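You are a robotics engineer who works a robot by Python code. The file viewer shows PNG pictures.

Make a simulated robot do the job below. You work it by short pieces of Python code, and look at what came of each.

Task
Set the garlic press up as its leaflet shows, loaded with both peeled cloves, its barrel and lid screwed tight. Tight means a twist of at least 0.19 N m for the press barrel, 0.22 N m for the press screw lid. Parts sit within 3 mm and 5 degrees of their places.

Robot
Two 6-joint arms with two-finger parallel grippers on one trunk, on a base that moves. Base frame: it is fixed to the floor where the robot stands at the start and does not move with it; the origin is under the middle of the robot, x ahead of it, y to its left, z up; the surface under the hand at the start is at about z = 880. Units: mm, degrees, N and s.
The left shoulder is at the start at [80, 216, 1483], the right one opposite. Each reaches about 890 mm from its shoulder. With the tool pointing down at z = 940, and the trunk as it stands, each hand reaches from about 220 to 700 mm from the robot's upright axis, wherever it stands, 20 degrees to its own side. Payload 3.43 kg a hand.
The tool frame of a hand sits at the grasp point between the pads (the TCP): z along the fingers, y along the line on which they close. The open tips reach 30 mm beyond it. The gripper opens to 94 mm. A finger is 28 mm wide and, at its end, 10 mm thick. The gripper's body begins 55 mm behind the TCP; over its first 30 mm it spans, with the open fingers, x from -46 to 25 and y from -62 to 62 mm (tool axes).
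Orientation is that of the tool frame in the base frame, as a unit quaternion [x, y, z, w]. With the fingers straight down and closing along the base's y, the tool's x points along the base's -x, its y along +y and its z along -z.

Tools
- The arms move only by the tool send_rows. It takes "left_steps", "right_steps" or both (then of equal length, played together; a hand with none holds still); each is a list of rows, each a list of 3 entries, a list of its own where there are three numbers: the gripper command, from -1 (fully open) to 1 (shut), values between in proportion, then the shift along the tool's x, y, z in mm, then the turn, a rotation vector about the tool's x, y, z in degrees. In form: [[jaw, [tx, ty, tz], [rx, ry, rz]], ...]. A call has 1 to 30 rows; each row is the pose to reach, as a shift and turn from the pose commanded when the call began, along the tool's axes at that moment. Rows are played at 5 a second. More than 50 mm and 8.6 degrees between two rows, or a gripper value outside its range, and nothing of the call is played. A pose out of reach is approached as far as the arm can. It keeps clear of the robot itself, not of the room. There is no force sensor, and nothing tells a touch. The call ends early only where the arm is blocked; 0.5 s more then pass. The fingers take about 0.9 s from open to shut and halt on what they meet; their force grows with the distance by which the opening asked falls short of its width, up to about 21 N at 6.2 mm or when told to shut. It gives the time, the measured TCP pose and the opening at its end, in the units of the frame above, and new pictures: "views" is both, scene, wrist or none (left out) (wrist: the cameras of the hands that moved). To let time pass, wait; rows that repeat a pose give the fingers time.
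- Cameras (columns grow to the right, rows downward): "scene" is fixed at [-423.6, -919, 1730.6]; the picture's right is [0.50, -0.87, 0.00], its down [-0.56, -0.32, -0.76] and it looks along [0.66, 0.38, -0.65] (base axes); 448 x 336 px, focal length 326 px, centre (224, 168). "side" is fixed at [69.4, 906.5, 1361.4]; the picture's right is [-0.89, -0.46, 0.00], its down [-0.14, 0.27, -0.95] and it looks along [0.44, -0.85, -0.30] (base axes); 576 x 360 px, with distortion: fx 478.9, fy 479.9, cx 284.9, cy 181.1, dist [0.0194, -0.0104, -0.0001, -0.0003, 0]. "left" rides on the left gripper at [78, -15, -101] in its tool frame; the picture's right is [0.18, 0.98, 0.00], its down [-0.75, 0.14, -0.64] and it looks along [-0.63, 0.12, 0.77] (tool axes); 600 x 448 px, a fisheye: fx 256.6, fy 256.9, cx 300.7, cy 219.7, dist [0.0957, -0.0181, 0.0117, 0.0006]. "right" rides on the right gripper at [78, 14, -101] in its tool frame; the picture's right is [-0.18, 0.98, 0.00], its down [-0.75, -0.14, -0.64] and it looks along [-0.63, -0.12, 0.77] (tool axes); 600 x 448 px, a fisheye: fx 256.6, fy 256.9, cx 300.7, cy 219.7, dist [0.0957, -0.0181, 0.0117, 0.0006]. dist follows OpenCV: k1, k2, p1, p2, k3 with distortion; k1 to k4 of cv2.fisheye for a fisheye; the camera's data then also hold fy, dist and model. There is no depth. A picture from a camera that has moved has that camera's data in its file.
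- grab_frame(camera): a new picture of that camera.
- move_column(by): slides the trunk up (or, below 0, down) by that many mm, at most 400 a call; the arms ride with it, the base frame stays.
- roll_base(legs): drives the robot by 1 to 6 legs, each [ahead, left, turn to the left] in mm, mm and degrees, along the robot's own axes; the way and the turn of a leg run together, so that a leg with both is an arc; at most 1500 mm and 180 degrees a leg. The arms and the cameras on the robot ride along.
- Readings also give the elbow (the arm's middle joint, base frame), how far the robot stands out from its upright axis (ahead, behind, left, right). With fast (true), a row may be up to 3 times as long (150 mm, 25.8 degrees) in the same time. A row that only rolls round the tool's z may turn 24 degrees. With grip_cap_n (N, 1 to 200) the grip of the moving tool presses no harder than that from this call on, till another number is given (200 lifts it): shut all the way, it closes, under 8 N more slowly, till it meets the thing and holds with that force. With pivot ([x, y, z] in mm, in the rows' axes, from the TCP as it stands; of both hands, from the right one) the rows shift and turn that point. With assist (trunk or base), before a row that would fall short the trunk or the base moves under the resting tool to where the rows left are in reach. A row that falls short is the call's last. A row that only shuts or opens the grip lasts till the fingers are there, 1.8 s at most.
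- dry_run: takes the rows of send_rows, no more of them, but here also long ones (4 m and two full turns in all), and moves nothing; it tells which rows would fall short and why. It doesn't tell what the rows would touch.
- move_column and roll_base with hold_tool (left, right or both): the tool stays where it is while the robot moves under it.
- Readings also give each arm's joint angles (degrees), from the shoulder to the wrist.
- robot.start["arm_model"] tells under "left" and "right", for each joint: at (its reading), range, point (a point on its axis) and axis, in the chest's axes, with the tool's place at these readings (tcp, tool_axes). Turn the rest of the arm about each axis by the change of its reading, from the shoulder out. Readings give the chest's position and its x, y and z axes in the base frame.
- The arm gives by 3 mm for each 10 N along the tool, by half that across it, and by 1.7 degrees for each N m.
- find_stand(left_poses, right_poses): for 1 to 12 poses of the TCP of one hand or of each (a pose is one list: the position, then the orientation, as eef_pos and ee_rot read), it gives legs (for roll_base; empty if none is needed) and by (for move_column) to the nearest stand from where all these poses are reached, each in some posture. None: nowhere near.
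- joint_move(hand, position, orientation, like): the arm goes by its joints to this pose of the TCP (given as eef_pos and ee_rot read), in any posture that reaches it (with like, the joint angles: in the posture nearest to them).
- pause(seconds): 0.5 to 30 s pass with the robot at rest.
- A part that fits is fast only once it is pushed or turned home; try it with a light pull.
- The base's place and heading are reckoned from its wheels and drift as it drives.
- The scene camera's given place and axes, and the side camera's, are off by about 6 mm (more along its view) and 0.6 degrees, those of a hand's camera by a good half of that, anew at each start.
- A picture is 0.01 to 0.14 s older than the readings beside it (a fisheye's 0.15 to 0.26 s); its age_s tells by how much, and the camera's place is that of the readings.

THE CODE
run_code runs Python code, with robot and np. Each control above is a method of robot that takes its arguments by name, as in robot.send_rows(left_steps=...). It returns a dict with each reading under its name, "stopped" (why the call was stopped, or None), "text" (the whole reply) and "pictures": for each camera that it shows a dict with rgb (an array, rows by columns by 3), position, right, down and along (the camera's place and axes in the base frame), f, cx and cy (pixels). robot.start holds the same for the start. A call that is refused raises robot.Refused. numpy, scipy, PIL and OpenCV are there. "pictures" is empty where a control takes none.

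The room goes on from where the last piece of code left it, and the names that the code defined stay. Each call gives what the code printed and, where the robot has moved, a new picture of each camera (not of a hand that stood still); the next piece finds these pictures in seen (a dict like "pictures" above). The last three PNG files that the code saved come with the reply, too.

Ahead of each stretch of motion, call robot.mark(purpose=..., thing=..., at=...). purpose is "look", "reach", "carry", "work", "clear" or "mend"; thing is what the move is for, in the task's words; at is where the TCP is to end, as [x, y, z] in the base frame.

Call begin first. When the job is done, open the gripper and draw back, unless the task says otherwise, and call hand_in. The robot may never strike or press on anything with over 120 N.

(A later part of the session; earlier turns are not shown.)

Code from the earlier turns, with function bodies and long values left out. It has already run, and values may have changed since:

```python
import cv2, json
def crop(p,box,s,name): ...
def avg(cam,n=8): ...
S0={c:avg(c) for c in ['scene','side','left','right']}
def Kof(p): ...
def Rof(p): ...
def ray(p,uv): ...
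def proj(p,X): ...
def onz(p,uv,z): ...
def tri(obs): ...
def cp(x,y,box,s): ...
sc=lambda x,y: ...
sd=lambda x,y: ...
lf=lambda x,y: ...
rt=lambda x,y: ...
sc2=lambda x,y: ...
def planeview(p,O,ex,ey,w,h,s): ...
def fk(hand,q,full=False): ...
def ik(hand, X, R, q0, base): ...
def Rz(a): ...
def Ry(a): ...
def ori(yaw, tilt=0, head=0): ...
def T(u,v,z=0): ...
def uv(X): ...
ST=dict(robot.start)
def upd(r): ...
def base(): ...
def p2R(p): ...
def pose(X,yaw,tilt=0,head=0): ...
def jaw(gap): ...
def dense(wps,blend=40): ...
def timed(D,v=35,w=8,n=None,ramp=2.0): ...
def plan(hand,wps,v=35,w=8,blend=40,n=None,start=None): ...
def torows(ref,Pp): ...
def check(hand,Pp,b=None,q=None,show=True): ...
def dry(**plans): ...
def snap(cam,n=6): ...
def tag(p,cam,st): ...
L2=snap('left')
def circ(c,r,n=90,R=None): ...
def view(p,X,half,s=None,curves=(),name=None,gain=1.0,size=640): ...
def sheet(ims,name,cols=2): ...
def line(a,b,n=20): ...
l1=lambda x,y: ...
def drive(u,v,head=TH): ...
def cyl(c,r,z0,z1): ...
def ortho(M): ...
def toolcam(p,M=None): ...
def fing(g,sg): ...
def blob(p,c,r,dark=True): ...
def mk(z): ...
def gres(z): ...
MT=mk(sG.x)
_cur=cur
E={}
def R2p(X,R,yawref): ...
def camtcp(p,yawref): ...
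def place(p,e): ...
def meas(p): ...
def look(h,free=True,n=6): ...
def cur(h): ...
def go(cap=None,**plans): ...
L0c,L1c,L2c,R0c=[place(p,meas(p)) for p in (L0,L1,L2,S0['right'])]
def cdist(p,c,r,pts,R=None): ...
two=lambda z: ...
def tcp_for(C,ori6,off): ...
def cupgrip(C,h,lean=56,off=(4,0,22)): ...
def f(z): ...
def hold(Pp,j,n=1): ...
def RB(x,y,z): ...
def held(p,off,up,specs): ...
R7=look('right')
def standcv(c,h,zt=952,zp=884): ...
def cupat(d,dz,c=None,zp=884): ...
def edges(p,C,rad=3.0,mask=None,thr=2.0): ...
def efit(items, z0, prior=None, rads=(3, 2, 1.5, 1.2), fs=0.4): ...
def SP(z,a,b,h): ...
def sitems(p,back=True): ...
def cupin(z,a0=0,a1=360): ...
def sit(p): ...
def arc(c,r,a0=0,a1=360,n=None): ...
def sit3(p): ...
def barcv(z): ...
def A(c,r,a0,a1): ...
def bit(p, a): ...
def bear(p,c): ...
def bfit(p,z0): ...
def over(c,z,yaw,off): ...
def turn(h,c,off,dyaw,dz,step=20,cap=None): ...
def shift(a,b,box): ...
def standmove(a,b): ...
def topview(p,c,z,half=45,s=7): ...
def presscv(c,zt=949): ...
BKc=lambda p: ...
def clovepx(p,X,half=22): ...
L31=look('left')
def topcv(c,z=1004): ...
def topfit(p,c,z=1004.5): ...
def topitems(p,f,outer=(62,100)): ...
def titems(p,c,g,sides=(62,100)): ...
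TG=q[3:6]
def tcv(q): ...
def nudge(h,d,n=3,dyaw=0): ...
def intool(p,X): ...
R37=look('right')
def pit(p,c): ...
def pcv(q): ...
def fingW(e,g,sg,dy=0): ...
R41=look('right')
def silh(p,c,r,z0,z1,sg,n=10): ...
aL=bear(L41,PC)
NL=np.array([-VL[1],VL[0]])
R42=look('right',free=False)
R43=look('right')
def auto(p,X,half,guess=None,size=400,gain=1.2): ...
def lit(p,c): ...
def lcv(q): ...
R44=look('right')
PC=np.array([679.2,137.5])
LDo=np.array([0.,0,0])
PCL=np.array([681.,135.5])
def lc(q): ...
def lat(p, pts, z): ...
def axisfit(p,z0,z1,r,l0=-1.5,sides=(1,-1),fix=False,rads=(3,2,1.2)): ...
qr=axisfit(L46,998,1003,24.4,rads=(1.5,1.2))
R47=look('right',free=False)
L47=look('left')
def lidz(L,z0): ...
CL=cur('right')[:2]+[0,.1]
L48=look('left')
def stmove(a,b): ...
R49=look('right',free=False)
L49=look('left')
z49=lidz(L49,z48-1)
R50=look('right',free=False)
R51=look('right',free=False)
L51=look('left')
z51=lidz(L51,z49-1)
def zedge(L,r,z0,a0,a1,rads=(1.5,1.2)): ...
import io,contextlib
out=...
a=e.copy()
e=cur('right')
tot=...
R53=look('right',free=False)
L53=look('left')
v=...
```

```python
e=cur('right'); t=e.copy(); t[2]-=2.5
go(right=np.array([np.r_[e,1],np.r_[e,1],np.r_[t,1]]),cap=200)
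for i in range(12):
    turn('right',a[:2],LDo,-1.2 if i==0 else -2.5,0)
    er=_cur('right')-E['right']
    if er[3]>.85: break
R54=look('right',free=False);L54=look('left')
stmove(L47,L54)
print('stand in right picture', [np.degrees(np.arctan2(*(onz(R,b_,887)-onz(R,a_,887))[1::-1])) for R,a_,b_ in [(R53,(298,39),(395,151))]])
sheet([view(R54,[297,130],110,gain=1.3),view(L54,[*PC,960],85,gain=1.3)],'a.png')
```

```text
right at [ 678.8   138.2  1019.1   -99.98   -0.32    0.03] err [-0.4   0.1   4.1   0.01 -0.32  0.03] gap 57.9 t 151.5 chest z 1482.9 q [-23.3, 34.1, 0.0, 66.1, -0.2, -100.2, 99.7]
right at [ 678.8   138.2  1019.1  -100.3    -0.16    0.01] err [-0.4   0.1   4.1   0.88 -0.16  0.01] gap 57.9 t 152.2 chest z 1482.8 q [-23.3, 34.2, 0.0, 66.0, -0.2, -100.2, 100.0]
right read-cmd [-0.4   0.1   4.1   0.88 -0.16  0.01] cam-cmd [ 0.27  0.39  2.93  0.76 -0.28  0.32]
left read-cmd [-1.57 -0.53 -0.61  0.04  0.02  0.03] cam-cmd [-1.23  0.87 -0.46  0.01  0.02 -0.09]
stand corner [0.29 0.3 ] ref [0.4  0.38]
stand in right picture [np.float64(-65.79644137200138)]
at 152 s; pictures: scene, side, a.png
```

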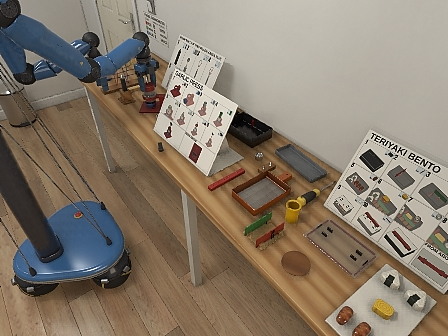

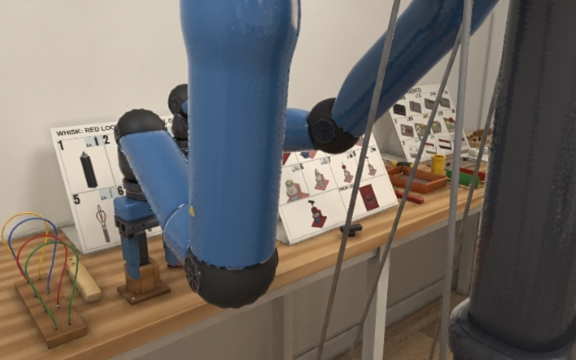

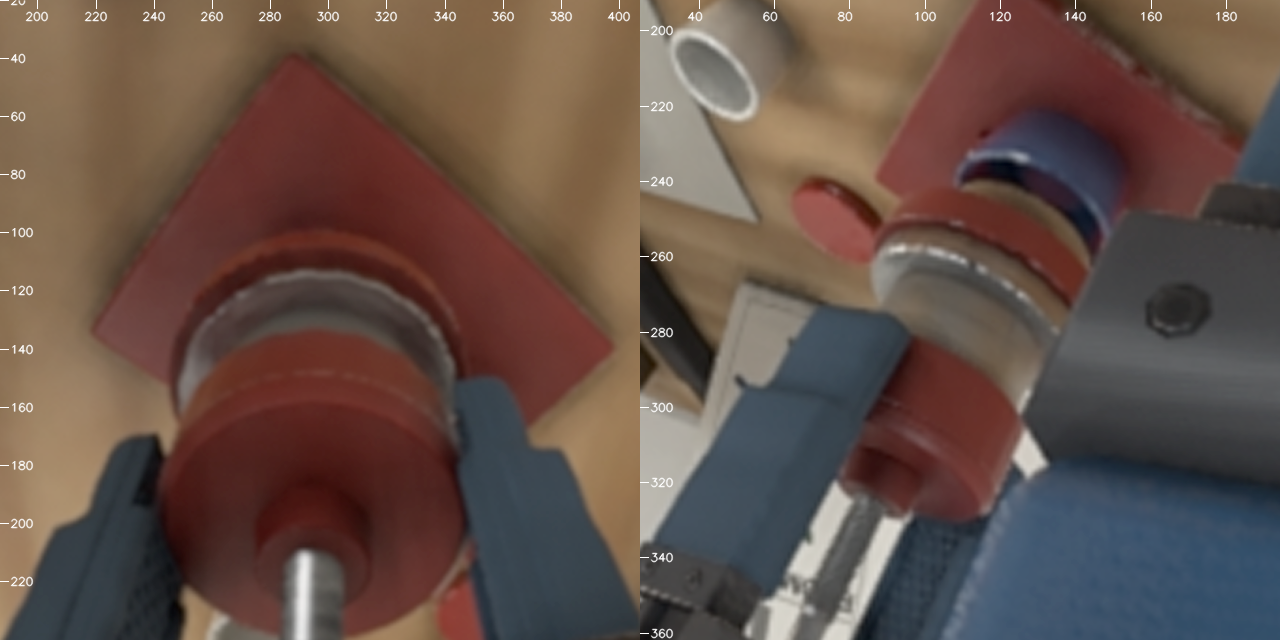

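```python
turn('right',a[:2],LDo,-1.0,0)
R55=look('right',free=False);L55=look('left'); stmove(L47,L55)
print('stand in right picture',shift(R54,R55,(278,30,302,52)))
HD=tri([(R44,(570,149)),(L31,(16,193)),(R41,(541,184))]); print(HD)
sheet([topview(p,HD[0][:2],906,45,5.3) for p in (R44,R43,R41,R37,L31,R42)],'a.png',3)
```

```text
right at [ 678.8   138.2  1019.1  -101.61   -0.16    0.02] err [-0.4   0.1   4.1   0.58 -0.16  0.02] gap 57.9 t 152.7 chest z 1482.8 q [-23.3, 34.2, 0.0, 66.0, -0.2, -100.2, 101.3]
right read-cmd [-0.4   0.1   4.1   0.58 -0.16  0.02] cam-cmd [ 1.69  0.88  2.39  0.47 -0.21  0.04]
left read-cmd [-1.22 -0.37 -0.38  0.03  0.01  0.04] cam-cmd [-0.76  1.02 -0.31  0.01  0.01 -0.09]
stand corner [0.33 0.21] ref [0.2  0.54]
stand in right picture [-1.7   1.15]
(array([ 412.01, -126.79,  895.45]), array([0.93, 0.04, 0.92]))
at 153 s; pictures: scene, side, a.png
```

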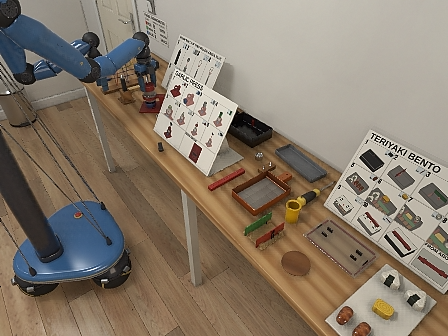

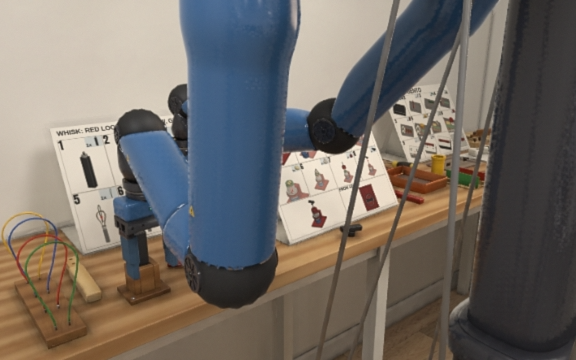

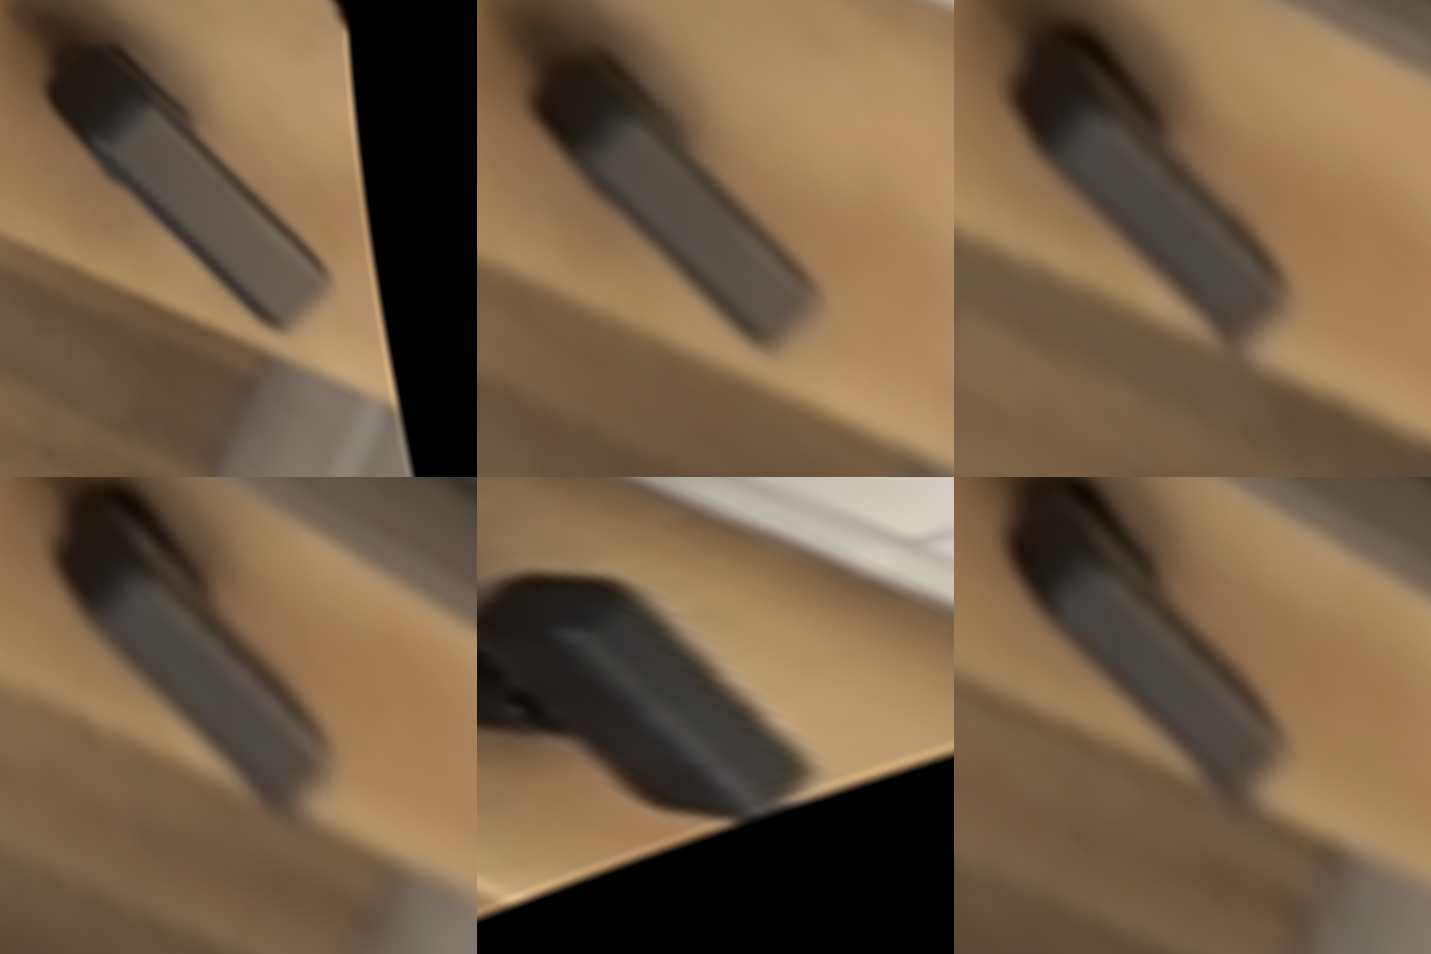

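```python
for i in range(12):
    turn('right',a[:2],LDo,-3.5,0)
    er=_cur('right')-E['right']
    if er[3]>1.2: break
    Lq=snap('left',3); s_=shift(L55,Lq,(108,178,136,198))-shift(L55,Lq,(30,185,66,226)); print('   stand',s_)
    if np.linalg.norm(s_)>1.6: break
R56=look('right',free=False);L56=look('left'); stmove(L47,L56)
with contextlib.redirect_stdout(io.StringIO()): v=(zedge(L56,29.1,982.8,-55,-5,(2.5,1.5,1.2)),zedge(L53,29.1,982.8,-55,-5,(2.5,1.5,1.2)))
print(v)
sheet([view(R56,[297,130],110,gain=1.3),view(L56,[*PC,960],85,gain=1.3)],'a.png')
```

```text
right at [ 678.9   138.2  1019.1  -104.79   -0.25   -0.05] err [-0.3   0.1   4.1   0.89 -0.25 -0.05] gap 57.9 t 153.2 chest z 1482.8 q [-23.3, 34.2, 0.0, 65.9, -0.2, -100.2, 104.5]
   stand [0.5  0.77]
right at [ 678.9   138.2  1019.   -108.14   -0.07    0.09] err [-0.3   0.1   4.    1.05 -0.07  0.09] gap 57.9 t 153.8 chest z 1482.8 q [-23.3, 34.2, 0.0, 65.9, -0.2, -100.2, 107.9]
   stand [0.37 0.32]
right at [ 680.    137.5  1017.3  -111.35   -0.16    0.03] err [ 0.8  -0.6   2.3   1.34 -0.16  0.03] gap 58.1 t 154.3 chest z 1482.8 q [-23.4, 34.2, 0.0, 65.9, -0.2, -100.1, 111.1]
right read-cmd [ 0.8  -0.6   2.3   1.34 -0.16  0.03] cam-cmd [ 1.6   0.81  2.44  1.27 -0.24  0.07]
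left read-cmd [-0.97 -0.55 -0.29  0.03  0.01  0.05] cam-cmd [-0.51  0.85 -0.23  0.01  0.01 -0.09]
stand corner [0.48 0.25] ref [0.47 0.51]
(np.float64(982.1963149618281), np.float64(982.6760643204445))
at 154 s; pictures: scene, right, side, a.png
```

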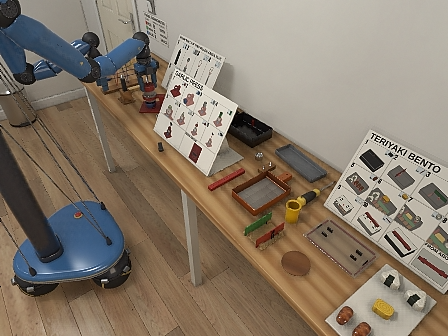

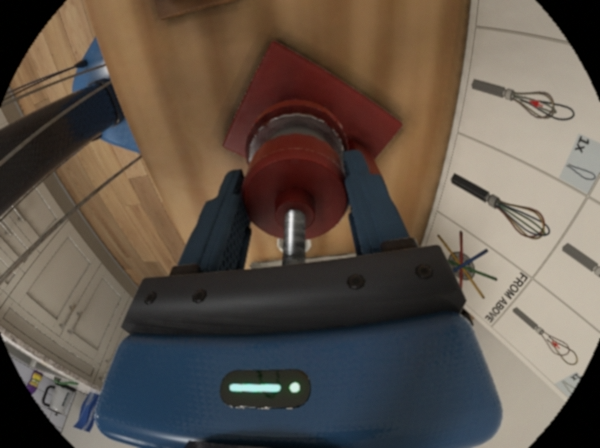

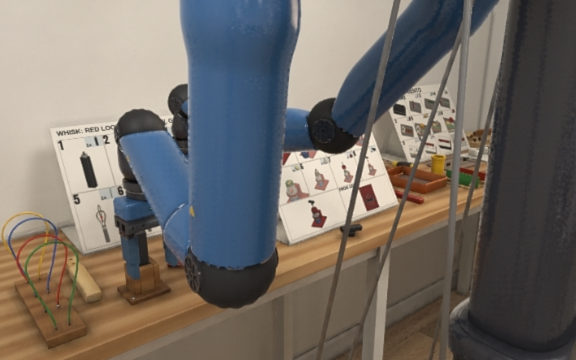

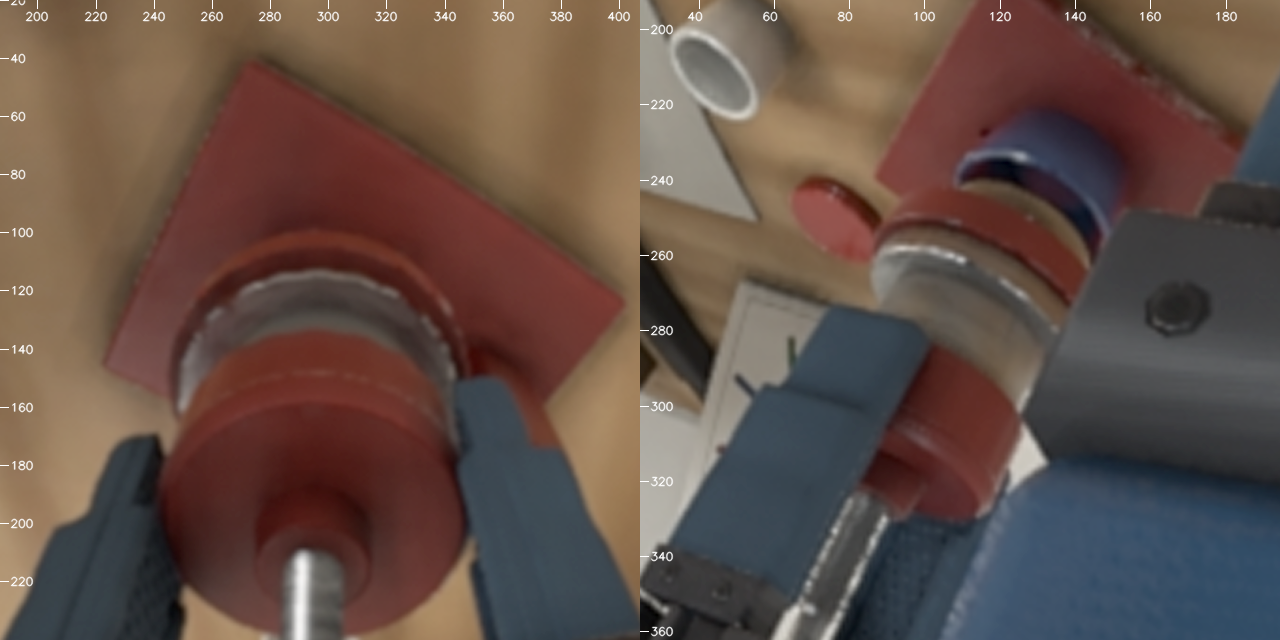

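```python
e=cur('right'); a_=e.copy(); a_[2]=1017.2; a_[3]=-112.2
robot.mark(purpose='clear',thing='press screw lid',at=[*a[:2],1050])
go(right=np.array([np.r_[a_,jaw(68)],np.r_[a_+[0,0,1,0,0,0],jaw(78)],np.r_[a_+[0,0,1,0,0,0],jaw(78)]]))
HC2=np.array([415.9,-122.4]); r0=cur('right')
PR=plan('right',[r0+[0,0,40,0,0,0],pose(T(495,300,1045),-118,2,-20),np.r_[pose(T(432,170,1005),-126,1,-20),jaw(60)],np.r_[pose([*(HC2+[4,14]),985],-133),jaw(40)],pose([*HC2,957],-133)],v=30,blend=[16,50,50,16]); check('right',PR)
print([(uv(p[:3]).round(0).tolist()) for p in PR])
robot.mark(purpose='reach',thing='press handle',at=[*HC2,923])
go(right=hold(PR,PR[-1][6],1))
R57=look('right');L57=look('left')
sheet([view(R57,[*HC2,900],55,gain=1.8),topview(R57,HC2,906,45,7.1),view(L57,[*PC,1010],75,gain=1.3)],'a.png',3)
```

```text
right at [ 680.4   138.7  1017.8  -112.33   -0.22    0.13] err [ 1.2   0.6  -0.4  -0.13 -0.22  0.13] gap 78.1 t 155.0 chest z 1482.5 q [-23.3, 34.1, 0.0, 66.2, -0.2, -100.4, 112.0]
right 17 rows; ik err 0.0 least margin (np.float64(1.5), 6, array([ -14.  ,   14.88,    0.  ,  100.34,   -0.35, -113.49,  109.34])) end [  18.65    5.57    0.     97.6    -0.01 -103.19   90.73]
[[568.0, 396.0, 1025.0], [568.0, 396.0, 1047.0], [553.0, 377.0, 1055.0], [536.0, 354.0, 1052.0], [518.0, 330.0, 1049.0], [502.0, 307.0, 1045.0], [487.0, 282.0, 1039.0], [474.0, 257.0, 1032.0], [462.0, 232.0, 1024.0], [450.0, 207.0, 1016.0], [440.0, 180.0, 1009.0], [433.0, 153.0, 1002.0], [430.0, 124.0, 996.0], [429.0, 96.0, 991.0], [429.0, 68.0, 981.0], [430.0, 56.0, 963.0], [430.0, 53.0, 957.0]]
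right at [ 416.1  -123.    957.9  -132.97    0.06    0.15] err [ 0.2  -0.6   0.9   0.03  0.06  0.15] gap 40.7 t 158.7 chest z 1482.5 q [18.7, 6.0, 0.0, 97.3, 0.0, -103.4, 90.6]
right read-cmd [ 0.2  -0.6   0.9   0.03  0.06  0.15] cam-cmd [0.51 0.28 0.7  0.01 0.12 0.27]
left read-cmd [-0.29 -0.69 -0.43  0.02  0.01  0.05] cam-cmd [ 0.02  0.72 -0.31  0.    0.01 -0.05]
at 159 s; pictures: scene, right, side, a.png
```

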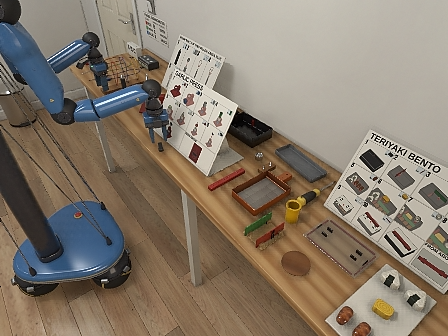

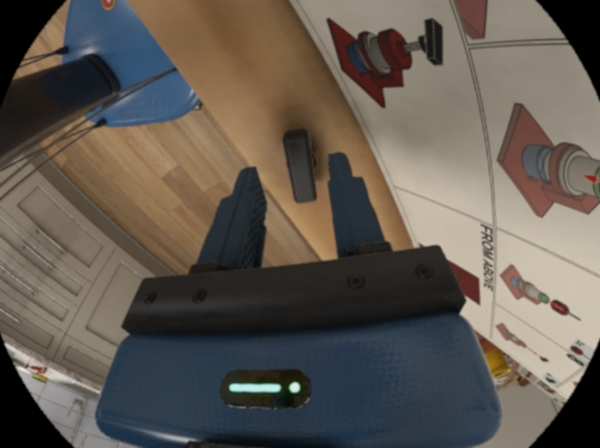

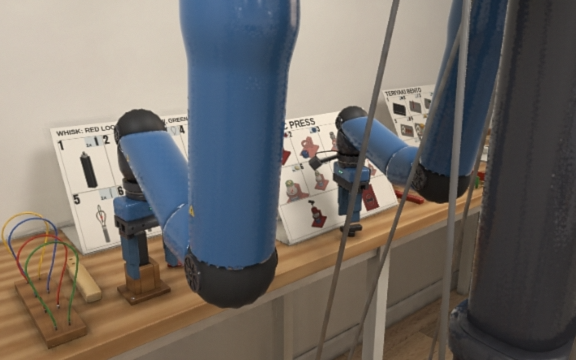

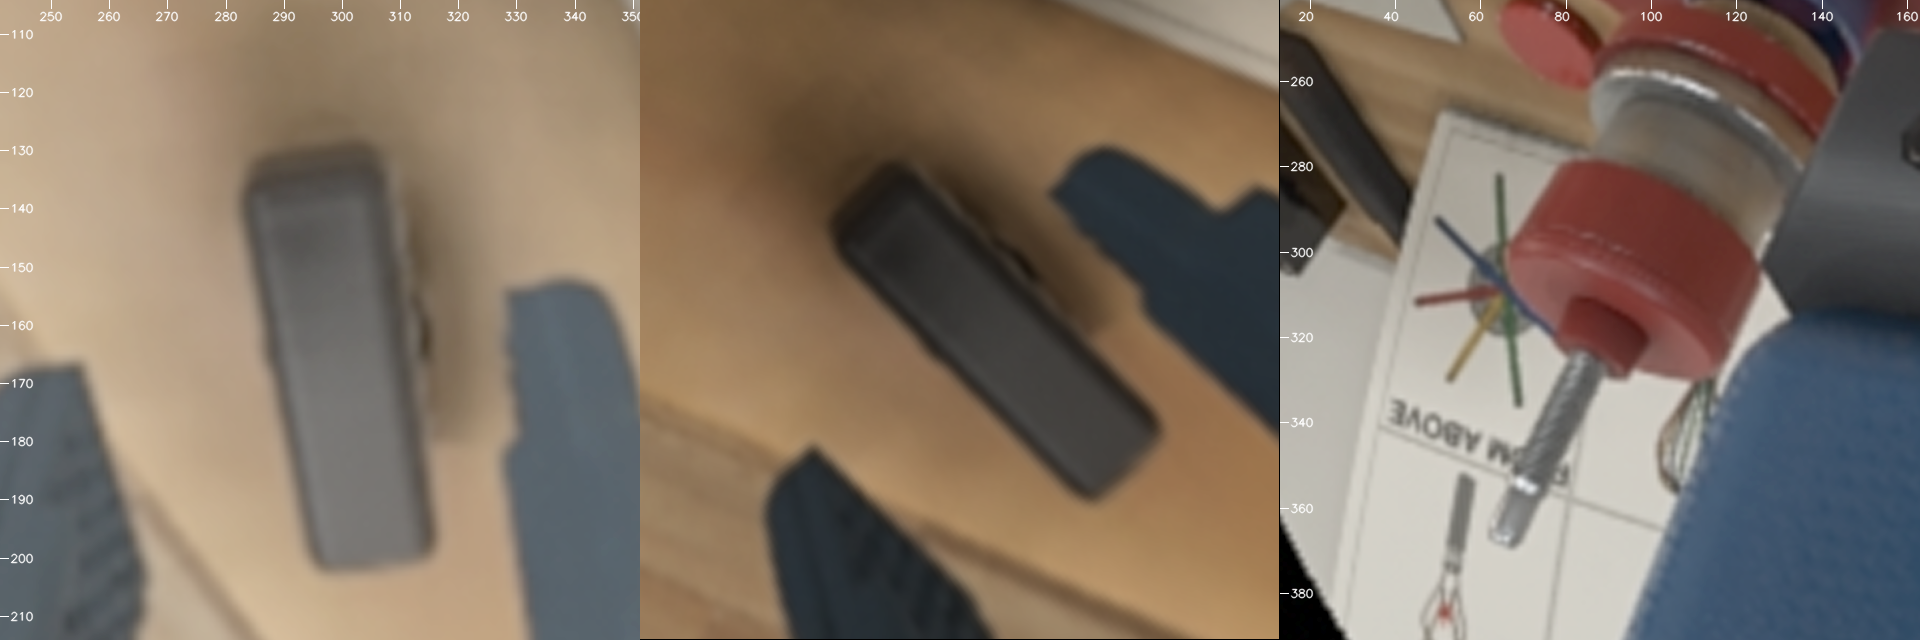

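```python
sheet([view(L2,(97,115),32,gain=2.2),view(R7,(535,122),26,gain=2.2),view(R57,(385,58),62,gain=1.5),view(S0['right'],(468,177),28,gain=2.2)],'a.png')
c=[(283,137),(307,133),(316.5,201),(295,203)]
W=onz(R57,c,905); print(W, W.mean(0), np.linalg.norm(W[0]-W[1]),np.linalg.norm(W[1]-W[2]),np.degrees(np.arctan2(*((W[2]+W[3]-W[0]-W[1])[1::-1]))))
print('top',tri([(R57,proj(R57,W.mean(0))),(R44,proj(R44,[415.9,-122.4,906]))]))
```

```text
[[ 425.6  -105.33  905.  ]
 [ 436.56 -115.73  905.  ]
 [ 399.46 -152.81  905.  ]
 [ 388.61 -141.27  905.  ]] [ 412.56 -128.79  905.  ] 15.105453139866448 52.45150405706428 -135.41591059730894
top (array([ 409.27, -129.97,  899.47]), array([1.02, 1.02]))
at 159 s; pictures: a.png
```

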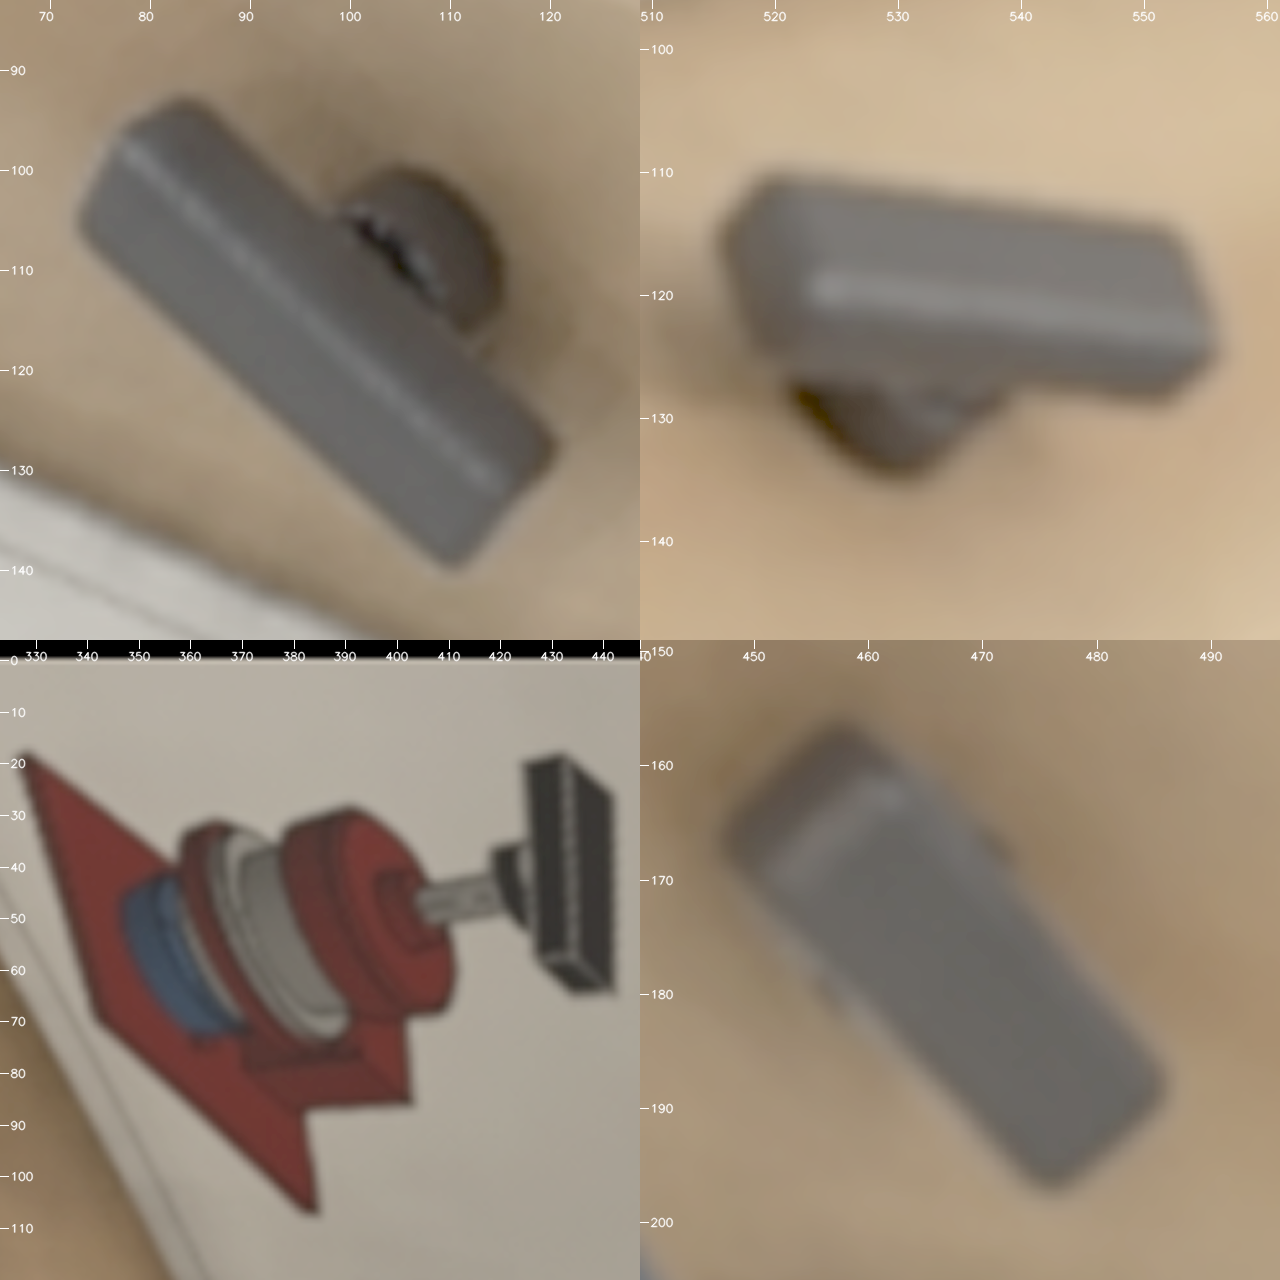

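```python
A1=tri([(L2c,(73,105)),(R0c,(450.5,169))]);A2=tri([(L2c,(110.5,140)),(R0c,(476,197.5))]); print(A1,A2,np.linalg.norm(A1[0]-A2[0]))
hb=(A1[0]+A2[0])/2; nrm=np.array([-.707,.707,0]); hc=hb+nrm*7.5
def boxcv(c,h,L=54,W=15,H=12):
    Q=Rz(h); P_=[np.array(c)+Q@[a*L/2,b*W/2,0] for a,b in[(1,1),(1,-1),(-1,-1),(-1,1),(1,1)]]
    top=np.vstack([line(a,b,18) for a,b in zip(P_[:-1],P_[1:])]); return [top,top-[0,0,H],circ([c[0],c[1],c[2]-H],9.5,40),circ([c[0],c[1],879],9.5,40)]
print(hc)
zt=hc[2]; W=onz(R57,c,zt); H0=W.mean(0); print(H0)
sheet([view(L2c,(97,115),32,gain=2.2,curves=boxcv(hc,44.6)),view(R57,[*HC2,900],55,gain=1.8,curves=boxcv(H0,44.6))],'a.png')
```

```text
(array([ 406.52, -157.6 ,  900.68]), array([0.88, 0.88])) (array([ 444.58, -120.23,  901.18]), array([0.26, 0.26])) 53.34886123985526
[ 420.25 -133.61  900.93]
[ 410.72 -130.15  900.93]
at 159 s; pictures: a.png
```

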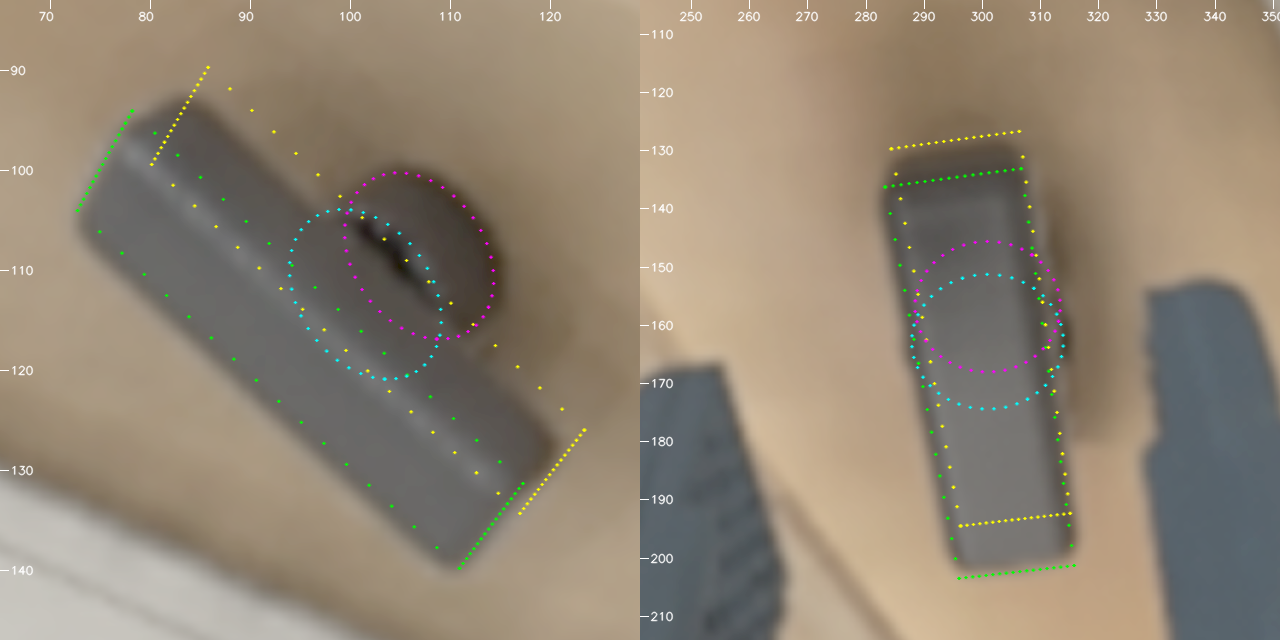

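```python
HC2=np.array([411.3,-129.6])
PR=plan('right',[np.r_[pose([*HC2,940],-135.2),jaw(34)],pose([*HC2,923],-135.4)],v=12,blend=10)
go(right=hold(hold(PR,PR[-1][6],1),1,1),cap=200)
R58=look('right',free=False)
R58t=toolcam(R58,MT)
def boxT(x,y,z,h=0):
    Q=Rz(h); P_=[np.array([x,y,z])+Q@[a*27,b*7.5,0] for a,b in[(1,1),(1,-1),(-1,-1),(-1,1),(1,1)]]
    top=np.vstack([line(a,b,18) for a,b in zip(P_[:-1],P_[1:])]); return [top+[0,0,1],top+[0,0,10.5]]
sheet([view(R58t,[297,185],60,gain=2,curves=boxT(0,-.8,21)),view(R58t,[297,185],60,gain=2)],'a.png')
```

```text
right at [ 411.   -129.1   921.7  -135.69   -0.32   -0.13] err [-0.3   0.5  -1.3  -0.29 -0.32 -0.13] gap 17.0 t 160.7 chest z 1482.5 q [19.9, 5.6, 0.0, 91.6, -0.2, -96.9, 92.2]
right read-cmd [-0.3   0.5  -1.3  -0.29 -0.32 -0.13] cam-cmd [ 0.91  0.22  0.22 -0.27 -0.39  0.02]
at 161 s; pictures: scene, right, side, a.png
```

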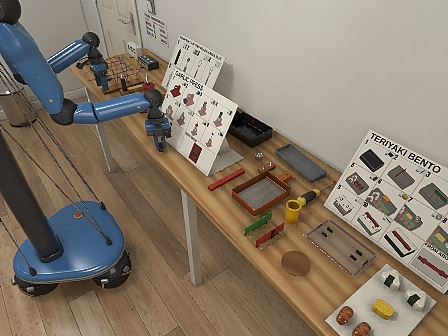

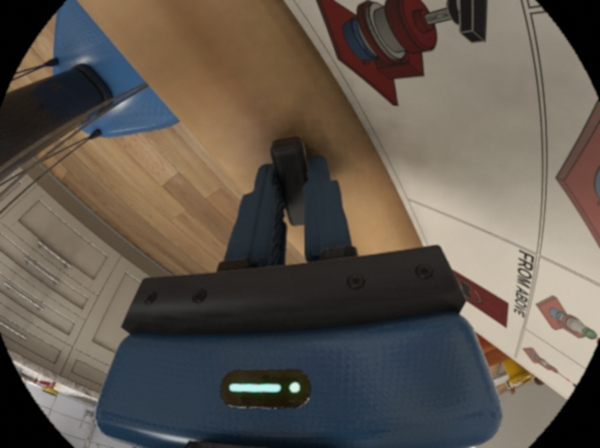

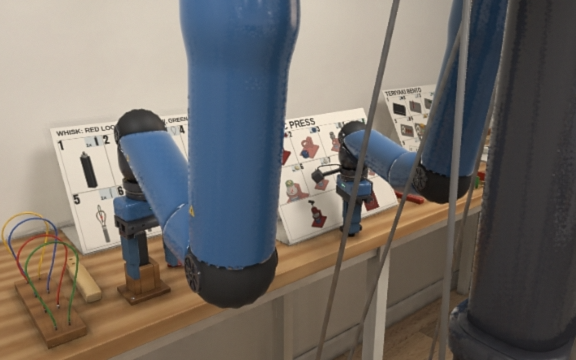

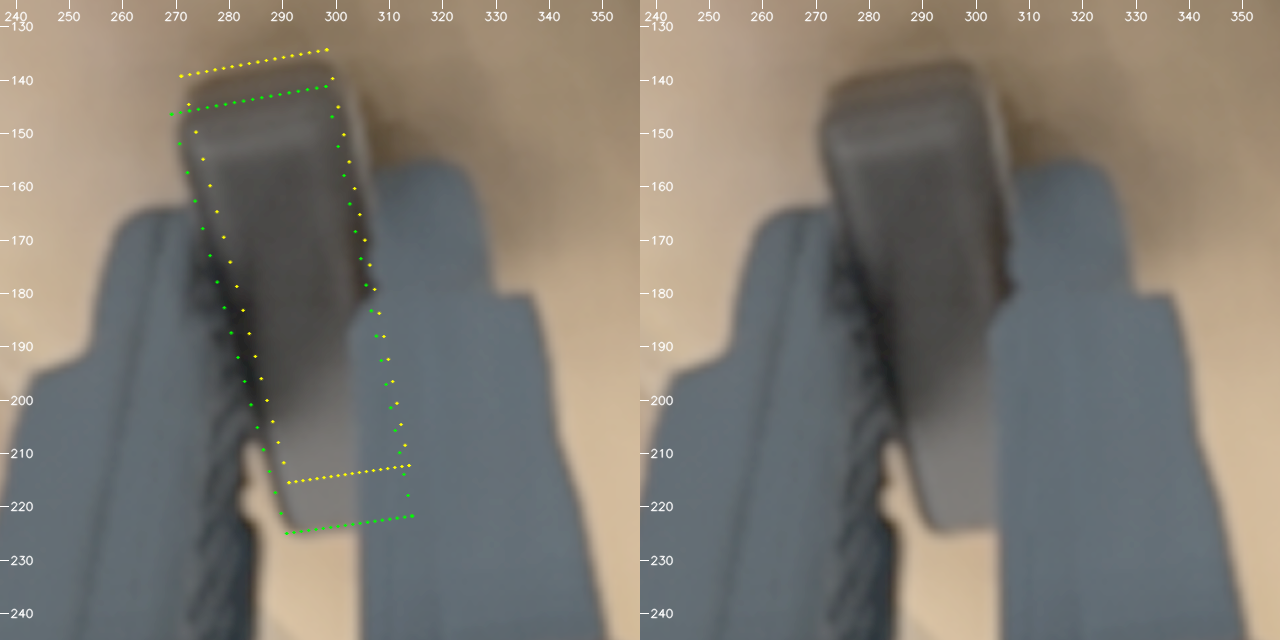

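```python
def stfit(p,h0=-60):
    return efit([(p,lambda z:line(SP(z,-40,54,887),SP(z,80,54,887),30),None),(p,lambda z:line(SP(z,-51,-45,887),SP(z,-51,45,887),25),None)],[*PC,h0],rads=(4,3,2,1.2))
hs=[stfit(p)[2] for p in (R54,R55,R56)]; HSF=float(np.mean(hs)); print(hs)
tp=lat(L57,(66,366.5),0); print('spindle top seen from left',tp)
YH=HSF-90; HDo=np.array([-1.,-.3,0]); r0=cur('right'); PS=np.array([679.3,138.0])
tg=over(PS,1112,YH,HDo)
PR=plan('right',[r0+[0,0,62,0,0,0],pose(T(440,230,1012),-141,2,-15),pose(T(505,340,1085),-147,7,-5),pose([*(PS-Rz(10)[:2,0]*22),1117],YH,3,0),tg],v=30,blend=[35,60,40,12]); check('right',PR); check('right',[tg])
print([(round(float(np.linalg.norm(p[:2]-PS))),round(p[2]-43.5)) for p in PR]); dry(right=PR)
```

```text
fit [676.39 139.54 -60.2 ] n 52 med 0.22
fit [677.52 139.57 -60.67] n 54 med 0.28
fit [678.05 139.57 -61.86] n 51 med 0.2
[np.float64(-60.20212528129332), np.float64(-60.67039953731609), np.float64(-61.85954227326176)]
spindle top seen from left [[  -2.12 1062.9 ]]
right 18 rows; ik err 0.0 least margin (np.float64(-1.7), 15, array([ -22.75,   31.04,    0.  ,   88.97,   -0.02, -116.66,  149.64])) end [ -23.44   37.27    0.     77.63   -0.   -114.92  150.75]
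right 1 rows; ik err 0.0 least margin (np.float64(0.1), 0, array([ -23.44,   37.27,    0.  ,   77.63,   -0.  , -114.92,  150.75])) end [ -23.44   37.27    0.     77.63   -0.   -114.92  150.75]
[(379, 887), (379, 909), (369, 936), (343, 947), (316, 951), (289, 955), (262, 960), (236, 965), (209, 974), (183, 985), (157, 999), (132, 1014), (107, 1029), (81, 1043), (55, 1057), (28, 1070), (6, 1070), (1, 1068)]
right hand would fall short: row 15, 16, 17 (row 15: joint 5 at its end (1 is at the shoulder); short by 10.0 mm and 1.0 degrees; another posture of the arm reaches the last pose; with assist the robot looks for a place from which the rows are in reach)
at 161 s; pictures: scene, side
```

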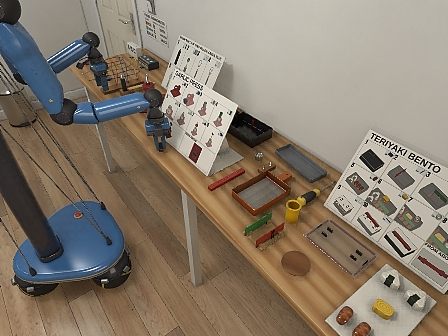

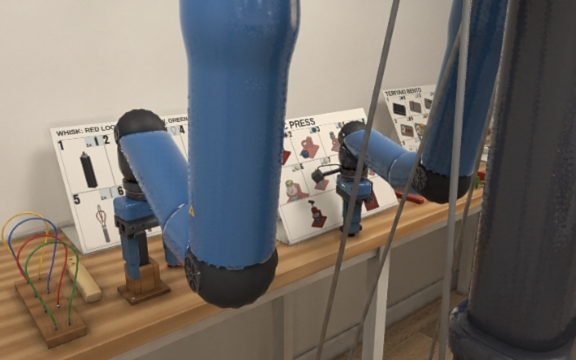

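```python
robot.mark(purpose='carry',thing='press handle',at=[*PS,1096])
z0=base()[3]; upd(robot.move_column(by=22)); dz=base()[3]-z0; print(dz,ST['trunk travel left (down, up)'])
for h in E: print(h,_cur(h)-E[h]); E[h][2]+=22
HSF=-60.2; YH=HSF-90; r0=cur('right'); tg=over(PS,1112.5,YH,HDo)
PR=plan('right',[r0+[0,0,42,0,0,0],pose(T(440,230,1018),-141,0,-15),pose(T(505,340,1085),-147,4,-5),pose([*(PS-Rz(10)[:2,0]*24),1116],YH,1.5,0),tg],v=30,blend=[25,60,40,12]); check('right',PR)
print([(round(float(np.linalg.norm(p[:2]-PS))),round(p[2]-43.5)) for p in PR])
t_=robot.dry_run(right_steps=torows(cur('right'),PR))['text']; print(t_)
if 'every row' in t_:
    go(right=hold(PR,1,2))
    R59=look('right');L59=look('left')
    sheet([view(R59,[297,160],75,gain=1.6),view(L59,[*PC,1055],45,gain=1.5)],'a.png')
```

```text
20.799999999999955 [-836.0, 4.0]
left [-0.65 -0.49 21.66  0.02  0.01  0.05]
right [ 0.1   0.6  22.4  -0.29 -0.32 -0.13]
right 18 rows; ik err 0.0 least margin (np.float64(0.6), 15, array([ -22.61,   31.12,    0.  ,   84.87,    0.  , -114.4 ,  148.97])) end [ -23.27   36.5     0.     75.22   -0.   -111.74  149.87]
[(379, 909), (378, 930), (358, 947), (331, 952), (305, 957), (279, 961), (254, 966), (229, 973), (203, 981), (178, 992), (153, 1005), (128, 1018), (103, 1032), (78, 1045), (53, 1058), (27, 1070), (6, 1070), (1, 1069)]
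every row is in reach
right at [ 680.2   139.7  1113.3  -150.09   -0.13   -0.39] err [-0.12  1.46  0.8   0.11 -0.13 -0.39] gap 17.0 t 165.9 chest z 1503.3 q [-23.5, 36.2, 0.0, 75.8, -0.2, -111.7, 149.9]
right read-cmd [-0.12  1.46  0.8   0.11 -0.13 -0.39] cam-cmd [-0.71  1.98 -0.05  0.   -0.23 -0.2 ]
left read-cmd [-0.75 -0.39 -0.14  0.02  0.01  0.05] cam-cmd [-0.33  0.34  0.27 -0.04 -0.06  0.05]
at 166 s; pictures: scene, right, left, side, a.png
```

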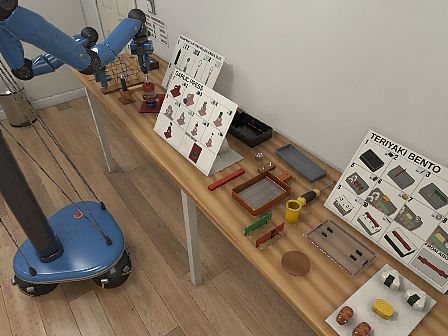

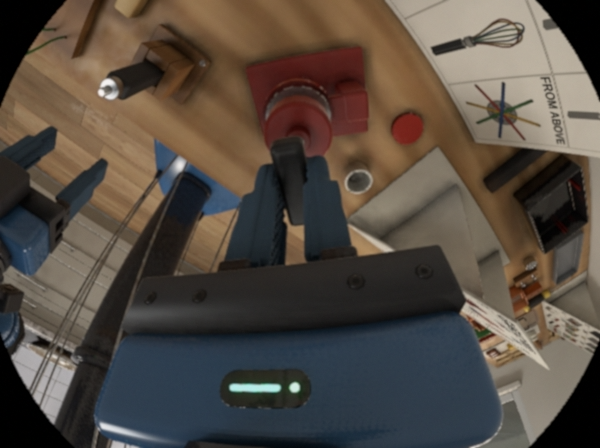

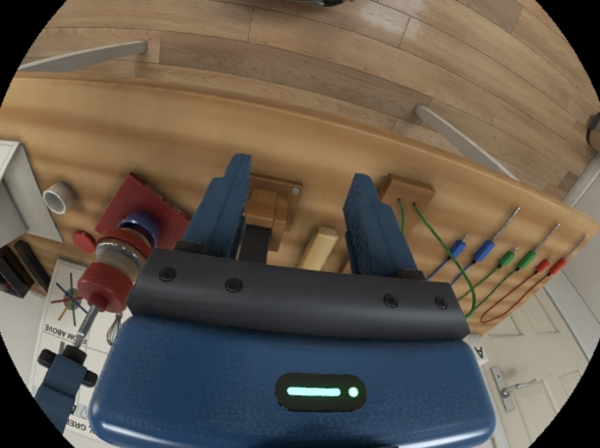

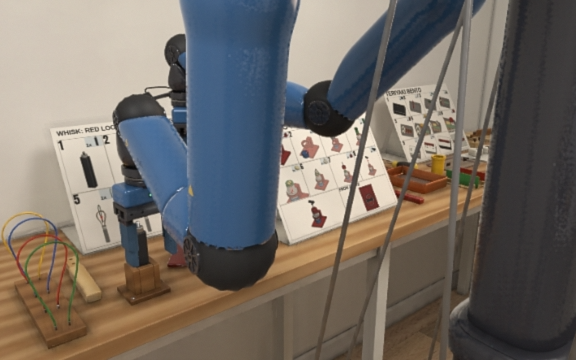

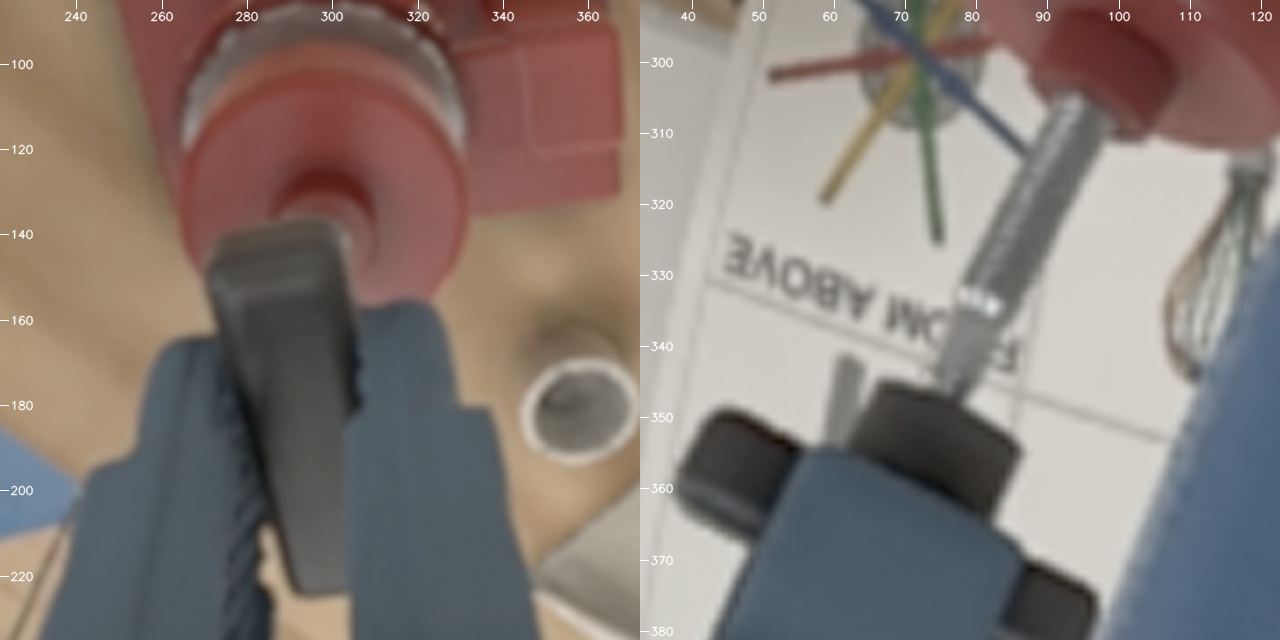

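```python
def sideview(p,z1=1105,z0=1000,half=40,s=8):
    im=planeview(p,np.r_[PCL+NL*(-1.5+half),z1],np.r_[-NL,0],[0,0,-1],2*half,z1-z0,s)
    im=np.clip(255*(im/255.)**(1/1.5),0,255).astype(np.uint8).copy(); im[::6,half*s]=(0,255,0)
    for z in range(int(np.ceil(z0/10))*10,z1,10): cv2.putText(im,'-%d'%z,(0,int((z1-z)*s)+4),0,.45,(255,0,0),1,cv2.LINE_AA)
    return im
qs=axisfit(L59,1024,1048,4.6,rads=(2,1.5,1.2)); qh=axisfit(L59,1069,1075,9.8,rads=(3,2,1.2))
print('hub - spindle along NL',qh[0]-qs[0],'NL in tool',p2R(R59['e']).T@np.r_[NL,0])
a0=bear(R59,PS)
def lidfit(p,c):
    a0=bear(p,c)
    return efit([(p,lambda q:arc([q[0],q[1],q[2]-6],29.1,a0+60,a0+100),None),(p,lambda q:arc([q[0],q[1],q[2]-6],29.1,a0-100,a0-60),None),(p,lambda q:arc([q[0],q[1],q[2]-49.5],TG[1],a0-70,a0+70),None),(p,lambda q:arc([q[0],q[1],q[2]-26],29.1,a0-40,a0+40),None)],[c[0],c[1],1008],rads=(2.5,2,1.5,1.2))
ql=lidfit(R59,PS); print('lid top in tool',intool(R59,ql))
R59t=toolcam(R59,MT)
def barE(q,sg,x0,x1,z): return line([q[0]+x0,q[1]+sg*q[3]+np.radians(q[2])*x0,z],[q[0]+x1,q[1]+sg*q[3]+np.radians(q[2])*x1,z],12)
qbar=efit([(R59t,lambda q:barE(q,-1,16,24,23),None),(R59t,lambda q:barE(q,-1,-24,-15,23),None),(R59t,lambda q:barE(q,1,17,24,30),None)],[-1,-.3,0,8.3],prior=lambda q:[(q[0]+1)*5,(q[3]-8.5)*3],rads=(2.5,2,1.2))
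sheet([sideview(L59),view(R59,[297,150],75,gain=1.6,size=840,curves=[circ(ql-[0,0,6],29.1),circ(ql-[0,0,49.5],TG[1]),line(ql,ql+[0,0,54])]+[c_@p2R(R59['e']).T+R59['e'][:3] for c_ in (barE(qbar,-1,-27,27,23),barE(qbar,1,-27,27,30))])],'a.png')
```

```text
fit [-1.7   4.53] n 24 med 0.1
code75:4: RuntimeWarning: invalid value encountered in arccos
  d=p['position'][:2]-np.array(c[:2]); D=np.linalg.norm(d); a=np.arctan2(d[1],d[0])+sg*np.arccos(r/D)
fit [-647.88  711.61] n 15 med 0.39
hub - spindle along NL -646.1772130950558 NL in tool [-1.    0.08 -0.  ]
fit [ 678.43  137.44 1009.19] n 58 med 0.46
lid top in tool [ -2.23   0.04 103.41]
fit [-1.   -0.51 -0.18  8.32] n 38 med 0.09
at 166 s; pictures: a.png
```

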